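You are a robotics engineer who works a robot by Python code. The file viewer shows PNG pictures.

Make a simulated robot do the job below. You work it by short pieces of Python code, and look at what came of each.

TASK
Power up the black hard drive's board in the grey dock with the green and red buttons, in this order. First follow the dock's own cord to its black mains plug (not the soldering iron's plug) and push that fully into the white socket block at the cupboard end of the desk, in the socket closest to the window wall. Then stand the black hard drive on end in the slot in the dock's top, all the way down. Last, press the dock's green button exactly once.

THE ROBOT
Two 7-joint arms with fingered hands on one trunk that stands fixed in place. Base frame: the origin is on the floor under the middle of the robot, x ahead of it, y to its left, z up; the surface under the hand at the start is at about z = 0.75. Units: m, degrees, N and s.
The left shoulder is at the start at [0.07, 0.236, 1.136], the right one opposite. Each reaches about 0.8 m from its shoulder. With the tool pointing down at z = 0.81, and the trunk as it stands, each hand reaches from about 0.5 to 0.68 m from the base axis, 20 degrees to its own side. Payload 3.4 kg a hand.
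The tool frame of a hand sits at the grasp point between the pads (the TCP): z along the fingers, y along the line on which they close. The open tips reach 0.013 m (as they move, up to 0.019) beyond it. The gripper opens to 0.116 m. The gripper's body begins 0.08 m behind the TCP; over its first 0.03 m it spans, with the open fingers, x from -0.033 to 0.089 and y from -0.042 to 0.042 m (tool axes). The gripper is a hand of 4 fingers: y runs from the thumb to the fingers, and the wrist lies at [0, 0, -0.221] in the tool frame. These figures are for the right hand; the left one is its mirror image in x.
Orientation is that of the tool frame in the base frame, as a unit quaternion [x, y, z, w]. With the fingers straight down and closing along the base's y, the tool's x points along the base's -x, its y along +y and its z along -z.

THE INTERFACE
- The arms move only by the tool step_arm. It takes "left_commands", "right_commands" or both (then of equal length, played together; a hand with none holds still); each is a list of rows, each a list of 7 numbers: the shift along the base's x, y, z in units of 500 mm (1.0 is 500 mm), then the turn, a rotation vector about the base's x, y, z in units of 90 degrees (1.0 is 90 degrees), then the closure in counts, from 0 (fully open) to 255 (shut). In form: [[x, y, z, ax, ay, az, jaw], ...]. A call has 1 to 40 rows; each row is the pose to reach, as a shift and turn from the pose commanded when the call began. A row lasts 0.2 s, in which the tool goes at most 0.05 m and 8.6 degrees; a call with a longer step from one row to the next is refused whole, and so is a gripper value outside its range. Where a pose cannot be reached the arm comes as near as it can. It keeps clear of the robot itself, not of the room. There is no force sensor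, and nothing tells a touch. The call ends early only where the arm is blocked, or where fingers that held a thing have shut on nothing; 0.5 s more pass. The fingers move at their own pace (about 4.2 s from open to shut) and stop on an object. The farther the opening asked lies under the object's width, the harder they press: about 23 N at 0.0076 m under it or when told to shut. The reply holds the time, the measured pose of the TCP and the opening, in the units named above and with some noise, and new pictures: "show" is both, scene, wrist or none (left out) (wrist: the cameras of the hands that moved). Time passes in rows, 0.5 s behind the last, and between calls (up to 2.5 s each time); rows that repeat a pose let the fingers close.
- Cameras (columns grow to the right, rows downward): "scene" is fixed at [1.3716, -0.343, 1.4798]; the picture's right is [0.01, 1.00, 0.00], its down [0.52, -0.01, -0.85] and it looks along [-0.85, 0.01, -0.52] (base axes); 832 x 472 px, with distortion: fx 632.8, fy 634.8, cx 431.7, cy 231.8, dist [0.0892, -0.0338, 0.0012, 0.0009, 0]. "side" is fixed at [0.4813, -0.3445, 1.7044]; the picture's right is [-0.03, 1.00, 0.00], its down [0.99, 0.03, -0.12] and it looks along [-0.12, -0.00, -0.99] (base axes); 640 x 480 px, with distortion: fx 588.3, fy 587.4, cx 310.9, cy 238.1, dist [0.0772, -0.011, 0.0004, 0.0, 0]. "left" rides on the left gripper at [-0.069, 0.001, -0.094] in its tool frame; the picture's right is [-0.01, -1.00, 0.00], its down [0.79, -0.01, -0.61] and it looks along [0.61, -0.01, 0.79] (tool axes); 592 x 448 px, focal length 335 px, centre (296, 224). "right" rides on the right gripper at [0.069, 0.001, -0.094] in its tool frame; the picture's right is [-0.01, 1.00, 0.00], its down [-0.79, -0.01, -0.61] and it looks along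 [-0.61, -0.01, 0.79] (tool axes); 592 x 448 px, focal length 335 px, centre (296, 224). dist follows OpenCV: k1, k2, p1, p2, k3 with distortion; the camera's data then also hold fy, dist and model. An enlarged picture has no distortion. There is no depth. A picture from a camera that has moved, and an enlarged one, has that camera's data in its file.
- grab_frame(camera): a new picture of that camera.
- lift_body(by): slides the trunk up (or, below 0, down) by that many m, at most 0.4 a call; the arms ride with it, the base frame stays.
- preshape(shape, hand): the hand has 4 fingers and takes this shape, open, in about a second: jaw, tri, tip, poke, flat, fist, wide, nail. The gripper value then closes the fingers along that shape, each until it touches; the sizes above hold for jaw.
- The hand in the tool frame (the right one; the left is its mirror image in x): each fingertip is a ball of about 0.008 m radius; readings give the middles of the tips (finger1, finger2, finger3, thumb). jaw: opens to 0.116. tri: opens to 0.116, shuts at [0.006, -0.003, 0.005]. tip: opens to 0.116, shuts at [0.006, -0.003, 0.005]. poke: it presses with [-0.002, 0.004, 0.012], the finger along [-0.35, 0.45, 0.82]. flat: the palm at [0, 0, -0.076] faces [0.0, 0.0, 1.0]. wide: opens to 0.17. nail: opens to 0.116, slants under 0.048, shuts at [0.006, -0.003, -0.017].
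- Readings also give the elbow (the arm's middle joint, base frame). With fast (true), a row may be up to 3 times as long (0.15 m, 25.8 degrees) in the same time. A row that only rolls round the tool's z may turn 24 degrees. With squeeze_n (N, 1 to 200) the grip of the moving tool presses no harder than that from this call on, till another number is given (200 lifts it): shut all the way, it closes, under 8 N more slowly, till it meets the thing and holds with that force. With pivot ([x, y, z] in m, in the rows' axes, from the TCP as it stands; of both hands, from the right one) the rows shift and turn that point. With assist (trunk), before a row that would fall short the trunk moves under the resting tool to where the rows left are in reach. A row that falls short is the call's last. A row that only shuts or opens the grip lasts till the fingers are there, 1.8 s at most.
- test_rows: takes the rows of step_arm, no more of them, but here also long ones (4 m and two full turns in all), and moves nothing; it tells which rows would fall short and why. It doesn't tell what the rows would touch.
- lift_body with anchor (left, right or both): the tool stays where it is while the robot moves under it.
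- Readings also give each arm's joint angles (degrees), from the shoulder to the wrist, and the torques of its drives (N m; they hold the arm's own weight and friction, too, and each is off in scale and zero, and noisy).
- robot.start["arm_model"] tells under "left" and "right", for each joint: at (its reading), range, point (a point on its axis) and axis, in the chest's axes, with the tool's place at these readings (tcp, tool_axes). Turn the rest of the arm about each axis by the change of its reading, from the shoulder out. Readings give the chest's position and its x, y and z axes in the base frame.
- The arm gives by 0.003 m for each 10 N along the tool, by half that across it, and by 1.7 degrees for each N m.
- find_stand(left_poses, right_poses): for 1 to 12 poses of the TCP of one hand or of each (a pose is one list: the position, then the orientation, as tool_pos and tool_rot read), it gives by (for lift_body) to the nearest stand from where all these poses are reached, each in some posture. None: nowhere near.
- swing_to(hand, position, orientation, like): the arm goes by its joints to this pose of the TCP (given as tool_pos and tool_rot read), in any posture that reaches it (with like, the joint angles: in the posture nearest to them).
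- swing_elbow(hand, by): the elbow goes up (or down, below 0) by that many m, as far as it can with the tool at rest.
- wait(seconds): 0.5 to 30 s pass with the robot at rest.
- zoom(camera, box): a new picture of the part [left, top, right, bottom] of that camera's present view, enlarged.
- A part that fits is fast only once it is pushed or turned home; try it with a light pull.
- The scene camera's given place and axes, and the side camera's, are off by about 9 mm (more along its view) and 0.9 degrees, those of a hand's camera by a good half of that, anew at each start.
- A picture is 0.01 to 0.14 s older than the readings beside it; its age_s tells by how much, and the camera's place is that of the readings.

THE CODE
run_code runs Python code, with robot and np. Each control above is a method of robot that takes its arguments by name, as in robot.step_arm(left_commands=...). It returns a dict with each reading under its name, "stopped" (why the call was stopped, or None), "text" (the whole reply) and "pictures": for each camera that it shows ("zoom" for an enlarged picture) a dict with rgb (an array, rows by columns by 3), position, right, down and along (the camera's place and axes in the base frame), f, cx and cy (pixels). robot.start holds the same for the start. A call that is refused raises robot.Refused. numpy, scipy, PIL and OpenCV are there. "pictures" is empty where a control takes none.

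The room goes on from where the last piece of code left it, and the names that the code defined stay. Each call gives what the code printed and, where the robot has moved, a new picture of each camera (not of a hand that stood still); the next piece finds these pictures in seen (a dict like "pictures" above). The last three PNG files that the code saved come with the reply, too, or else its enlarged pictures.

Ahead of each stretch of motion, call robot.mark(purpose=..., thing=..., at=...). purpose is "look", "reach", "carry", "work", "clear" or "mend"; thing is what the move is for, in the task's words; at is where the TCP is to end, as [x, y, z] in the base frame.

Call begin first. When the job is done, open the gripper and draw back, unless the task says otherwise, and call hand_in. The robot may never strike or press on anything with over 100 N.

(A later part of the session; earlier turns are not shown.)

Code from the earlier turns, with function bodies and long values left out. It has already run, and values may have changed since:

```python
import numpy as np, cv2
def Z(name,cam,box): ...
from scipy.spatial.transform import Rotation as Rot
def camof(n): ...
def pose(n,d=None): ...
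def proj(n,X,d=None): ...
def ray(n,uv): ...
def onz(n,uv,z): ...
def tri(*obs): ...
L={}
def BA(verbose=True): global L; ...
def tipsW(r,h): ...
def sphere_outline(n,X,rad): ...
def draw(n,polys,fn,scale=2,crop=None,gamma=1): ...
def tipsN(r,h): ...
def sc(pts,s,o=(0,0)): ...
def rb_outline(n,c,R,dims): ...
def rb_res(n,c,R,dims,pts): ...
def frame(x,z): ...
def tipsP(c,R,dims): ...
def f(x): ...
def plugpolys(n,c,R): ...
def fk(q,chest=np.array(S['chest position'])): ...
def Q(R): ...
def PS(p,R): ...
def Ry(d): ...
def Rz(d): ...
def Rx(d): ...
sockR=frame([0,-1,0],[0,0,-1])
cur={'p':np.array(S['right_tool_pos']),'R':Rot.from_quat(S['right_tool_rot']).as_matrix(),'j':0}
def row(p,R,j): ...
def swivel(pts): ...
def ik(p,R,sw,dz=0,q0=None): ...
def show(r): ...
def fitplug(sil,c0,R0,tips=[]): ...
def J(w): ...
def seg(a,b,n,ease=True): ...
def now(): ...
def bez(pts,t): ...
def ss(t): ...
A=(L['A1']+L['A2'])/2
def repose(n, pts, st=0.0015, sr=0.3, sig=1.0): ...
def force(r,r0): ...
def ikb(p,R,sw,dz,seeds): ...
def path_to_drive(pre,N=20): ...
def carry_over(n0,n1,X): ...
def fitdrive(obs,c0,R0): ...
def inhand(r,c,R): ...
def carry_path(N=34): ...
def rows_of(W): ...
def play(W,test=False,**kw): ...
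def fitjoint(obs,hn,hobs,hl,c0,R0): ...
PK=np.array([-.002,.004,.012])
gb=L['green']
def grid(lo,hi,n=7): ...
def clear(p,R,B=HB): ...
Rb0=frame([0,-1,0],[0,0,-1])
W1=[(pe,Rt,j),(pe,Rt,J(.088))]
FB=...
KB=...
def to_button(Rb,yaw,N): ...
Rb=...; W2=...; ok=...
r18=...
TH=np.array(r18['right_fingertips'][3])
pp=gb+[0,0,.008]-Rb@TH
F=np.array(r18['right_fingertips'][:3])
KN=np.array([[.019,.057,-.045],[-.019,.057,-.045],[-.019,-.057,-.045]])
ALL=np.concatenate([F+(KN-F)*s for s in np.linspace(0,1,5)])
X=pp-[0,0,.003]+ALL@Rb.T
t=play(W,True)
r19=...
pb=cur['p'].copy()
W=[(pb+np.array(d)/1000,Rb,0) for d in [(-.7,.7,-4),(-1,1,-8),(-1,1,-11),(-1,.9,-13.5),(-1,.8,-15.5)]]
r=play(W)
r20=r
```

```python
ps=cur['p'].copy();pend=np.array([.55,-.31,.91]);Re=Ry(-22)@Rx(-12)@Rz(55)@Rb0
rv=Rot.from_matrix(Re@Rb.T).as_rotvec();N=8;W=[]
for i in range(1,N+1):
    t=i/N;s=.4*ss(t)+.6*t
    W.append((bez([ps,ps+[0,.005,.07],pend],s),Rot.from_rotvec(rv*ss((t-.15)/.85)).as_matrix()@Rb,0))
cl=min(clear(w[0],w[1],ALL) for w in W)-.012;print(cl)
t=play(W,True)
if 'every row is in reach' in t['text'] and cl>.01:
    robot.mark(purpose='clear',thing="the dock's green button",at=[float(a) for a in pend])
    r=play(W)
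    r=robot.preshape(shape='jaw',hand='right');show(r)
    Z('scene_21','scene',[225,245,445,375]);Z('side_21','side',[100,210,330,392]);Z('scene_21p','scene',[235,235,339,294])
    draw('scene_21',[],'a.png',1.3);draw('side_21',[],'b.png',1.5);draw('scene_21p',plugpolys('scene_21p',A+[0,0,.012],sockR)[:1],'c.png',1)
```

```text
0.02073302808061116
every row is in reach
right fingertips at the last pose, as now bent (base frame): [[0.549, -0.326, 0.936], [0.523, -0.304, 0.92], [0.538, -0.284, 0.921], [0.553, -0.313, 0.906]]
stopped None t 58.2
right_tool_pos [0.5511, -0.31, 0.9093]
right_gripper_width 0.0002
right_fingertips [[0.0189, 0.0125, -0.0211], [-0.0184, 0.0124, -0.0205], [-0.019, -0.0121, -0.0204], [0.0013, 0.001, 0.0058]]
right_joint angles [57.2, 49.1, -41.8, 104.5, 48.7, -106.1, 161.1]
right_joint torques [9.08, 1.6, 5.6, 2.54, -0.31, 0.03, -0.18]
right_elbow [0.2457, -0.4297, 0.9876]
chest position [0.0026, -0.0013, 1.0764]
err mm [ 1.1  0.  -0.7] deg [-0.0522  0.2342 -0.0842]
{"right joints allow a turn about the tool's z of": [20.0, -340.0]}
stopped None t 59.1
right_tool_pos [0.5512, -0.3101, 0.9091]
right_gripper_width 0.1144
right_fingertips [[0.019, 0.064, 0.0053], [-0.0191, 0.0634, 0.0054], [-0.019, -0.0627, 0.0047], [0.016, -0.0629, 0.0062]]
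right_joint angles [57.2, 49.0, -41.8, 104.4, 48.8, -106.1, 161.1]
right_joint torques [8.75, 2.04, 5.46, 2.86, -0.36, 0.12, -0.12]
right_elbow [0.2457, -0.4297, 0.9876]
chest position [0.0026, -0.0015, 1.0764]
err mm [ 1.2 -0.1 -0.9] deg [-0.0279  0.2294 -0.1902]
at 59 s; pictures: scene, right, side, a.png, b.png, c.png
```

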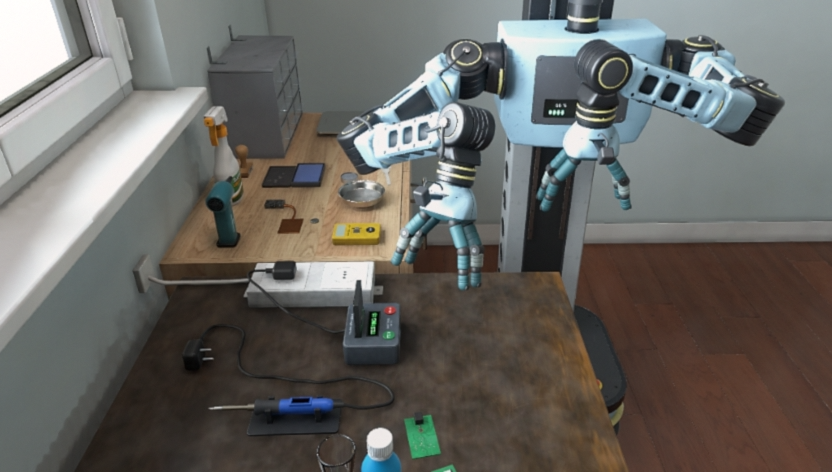

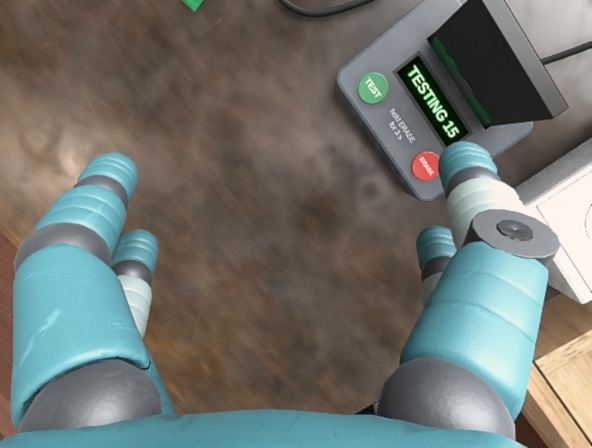

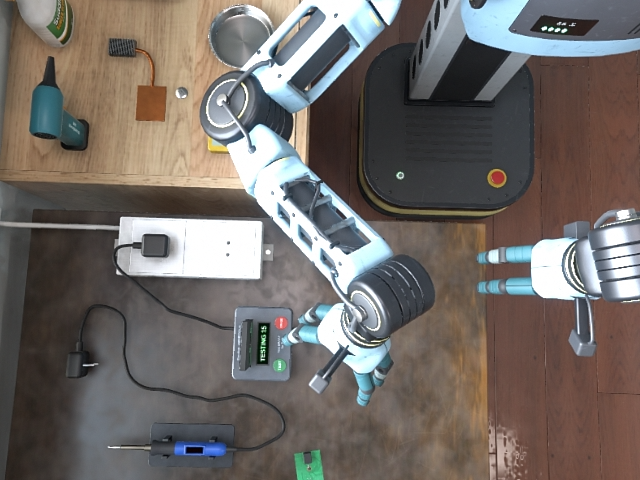

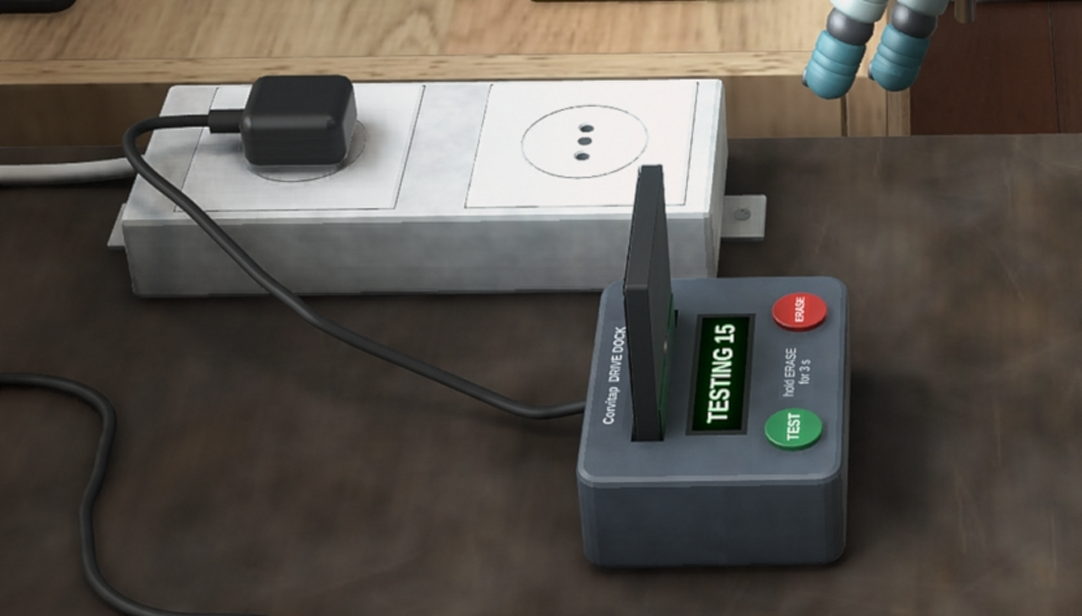

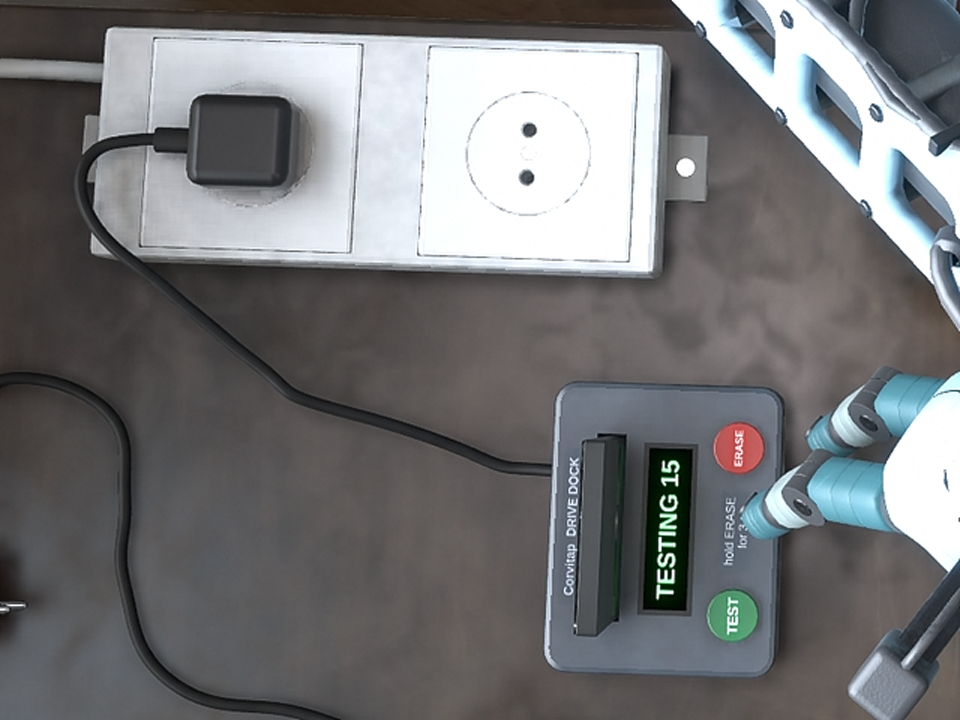

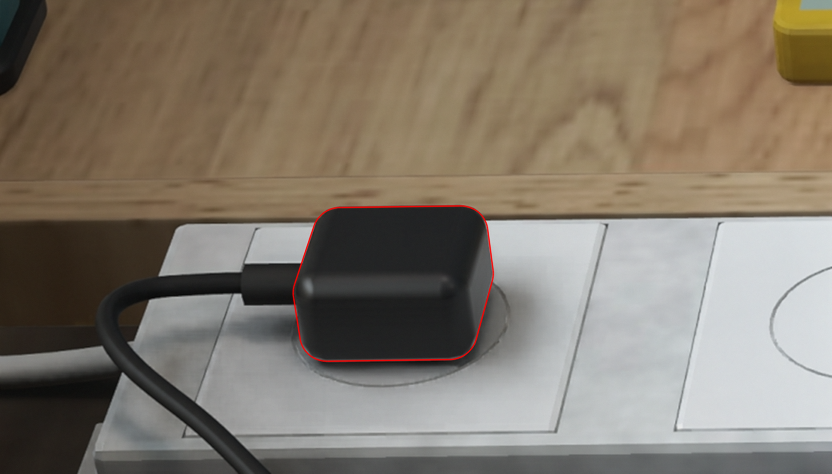

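Request:
hand_in()

```text
Handed in.
```

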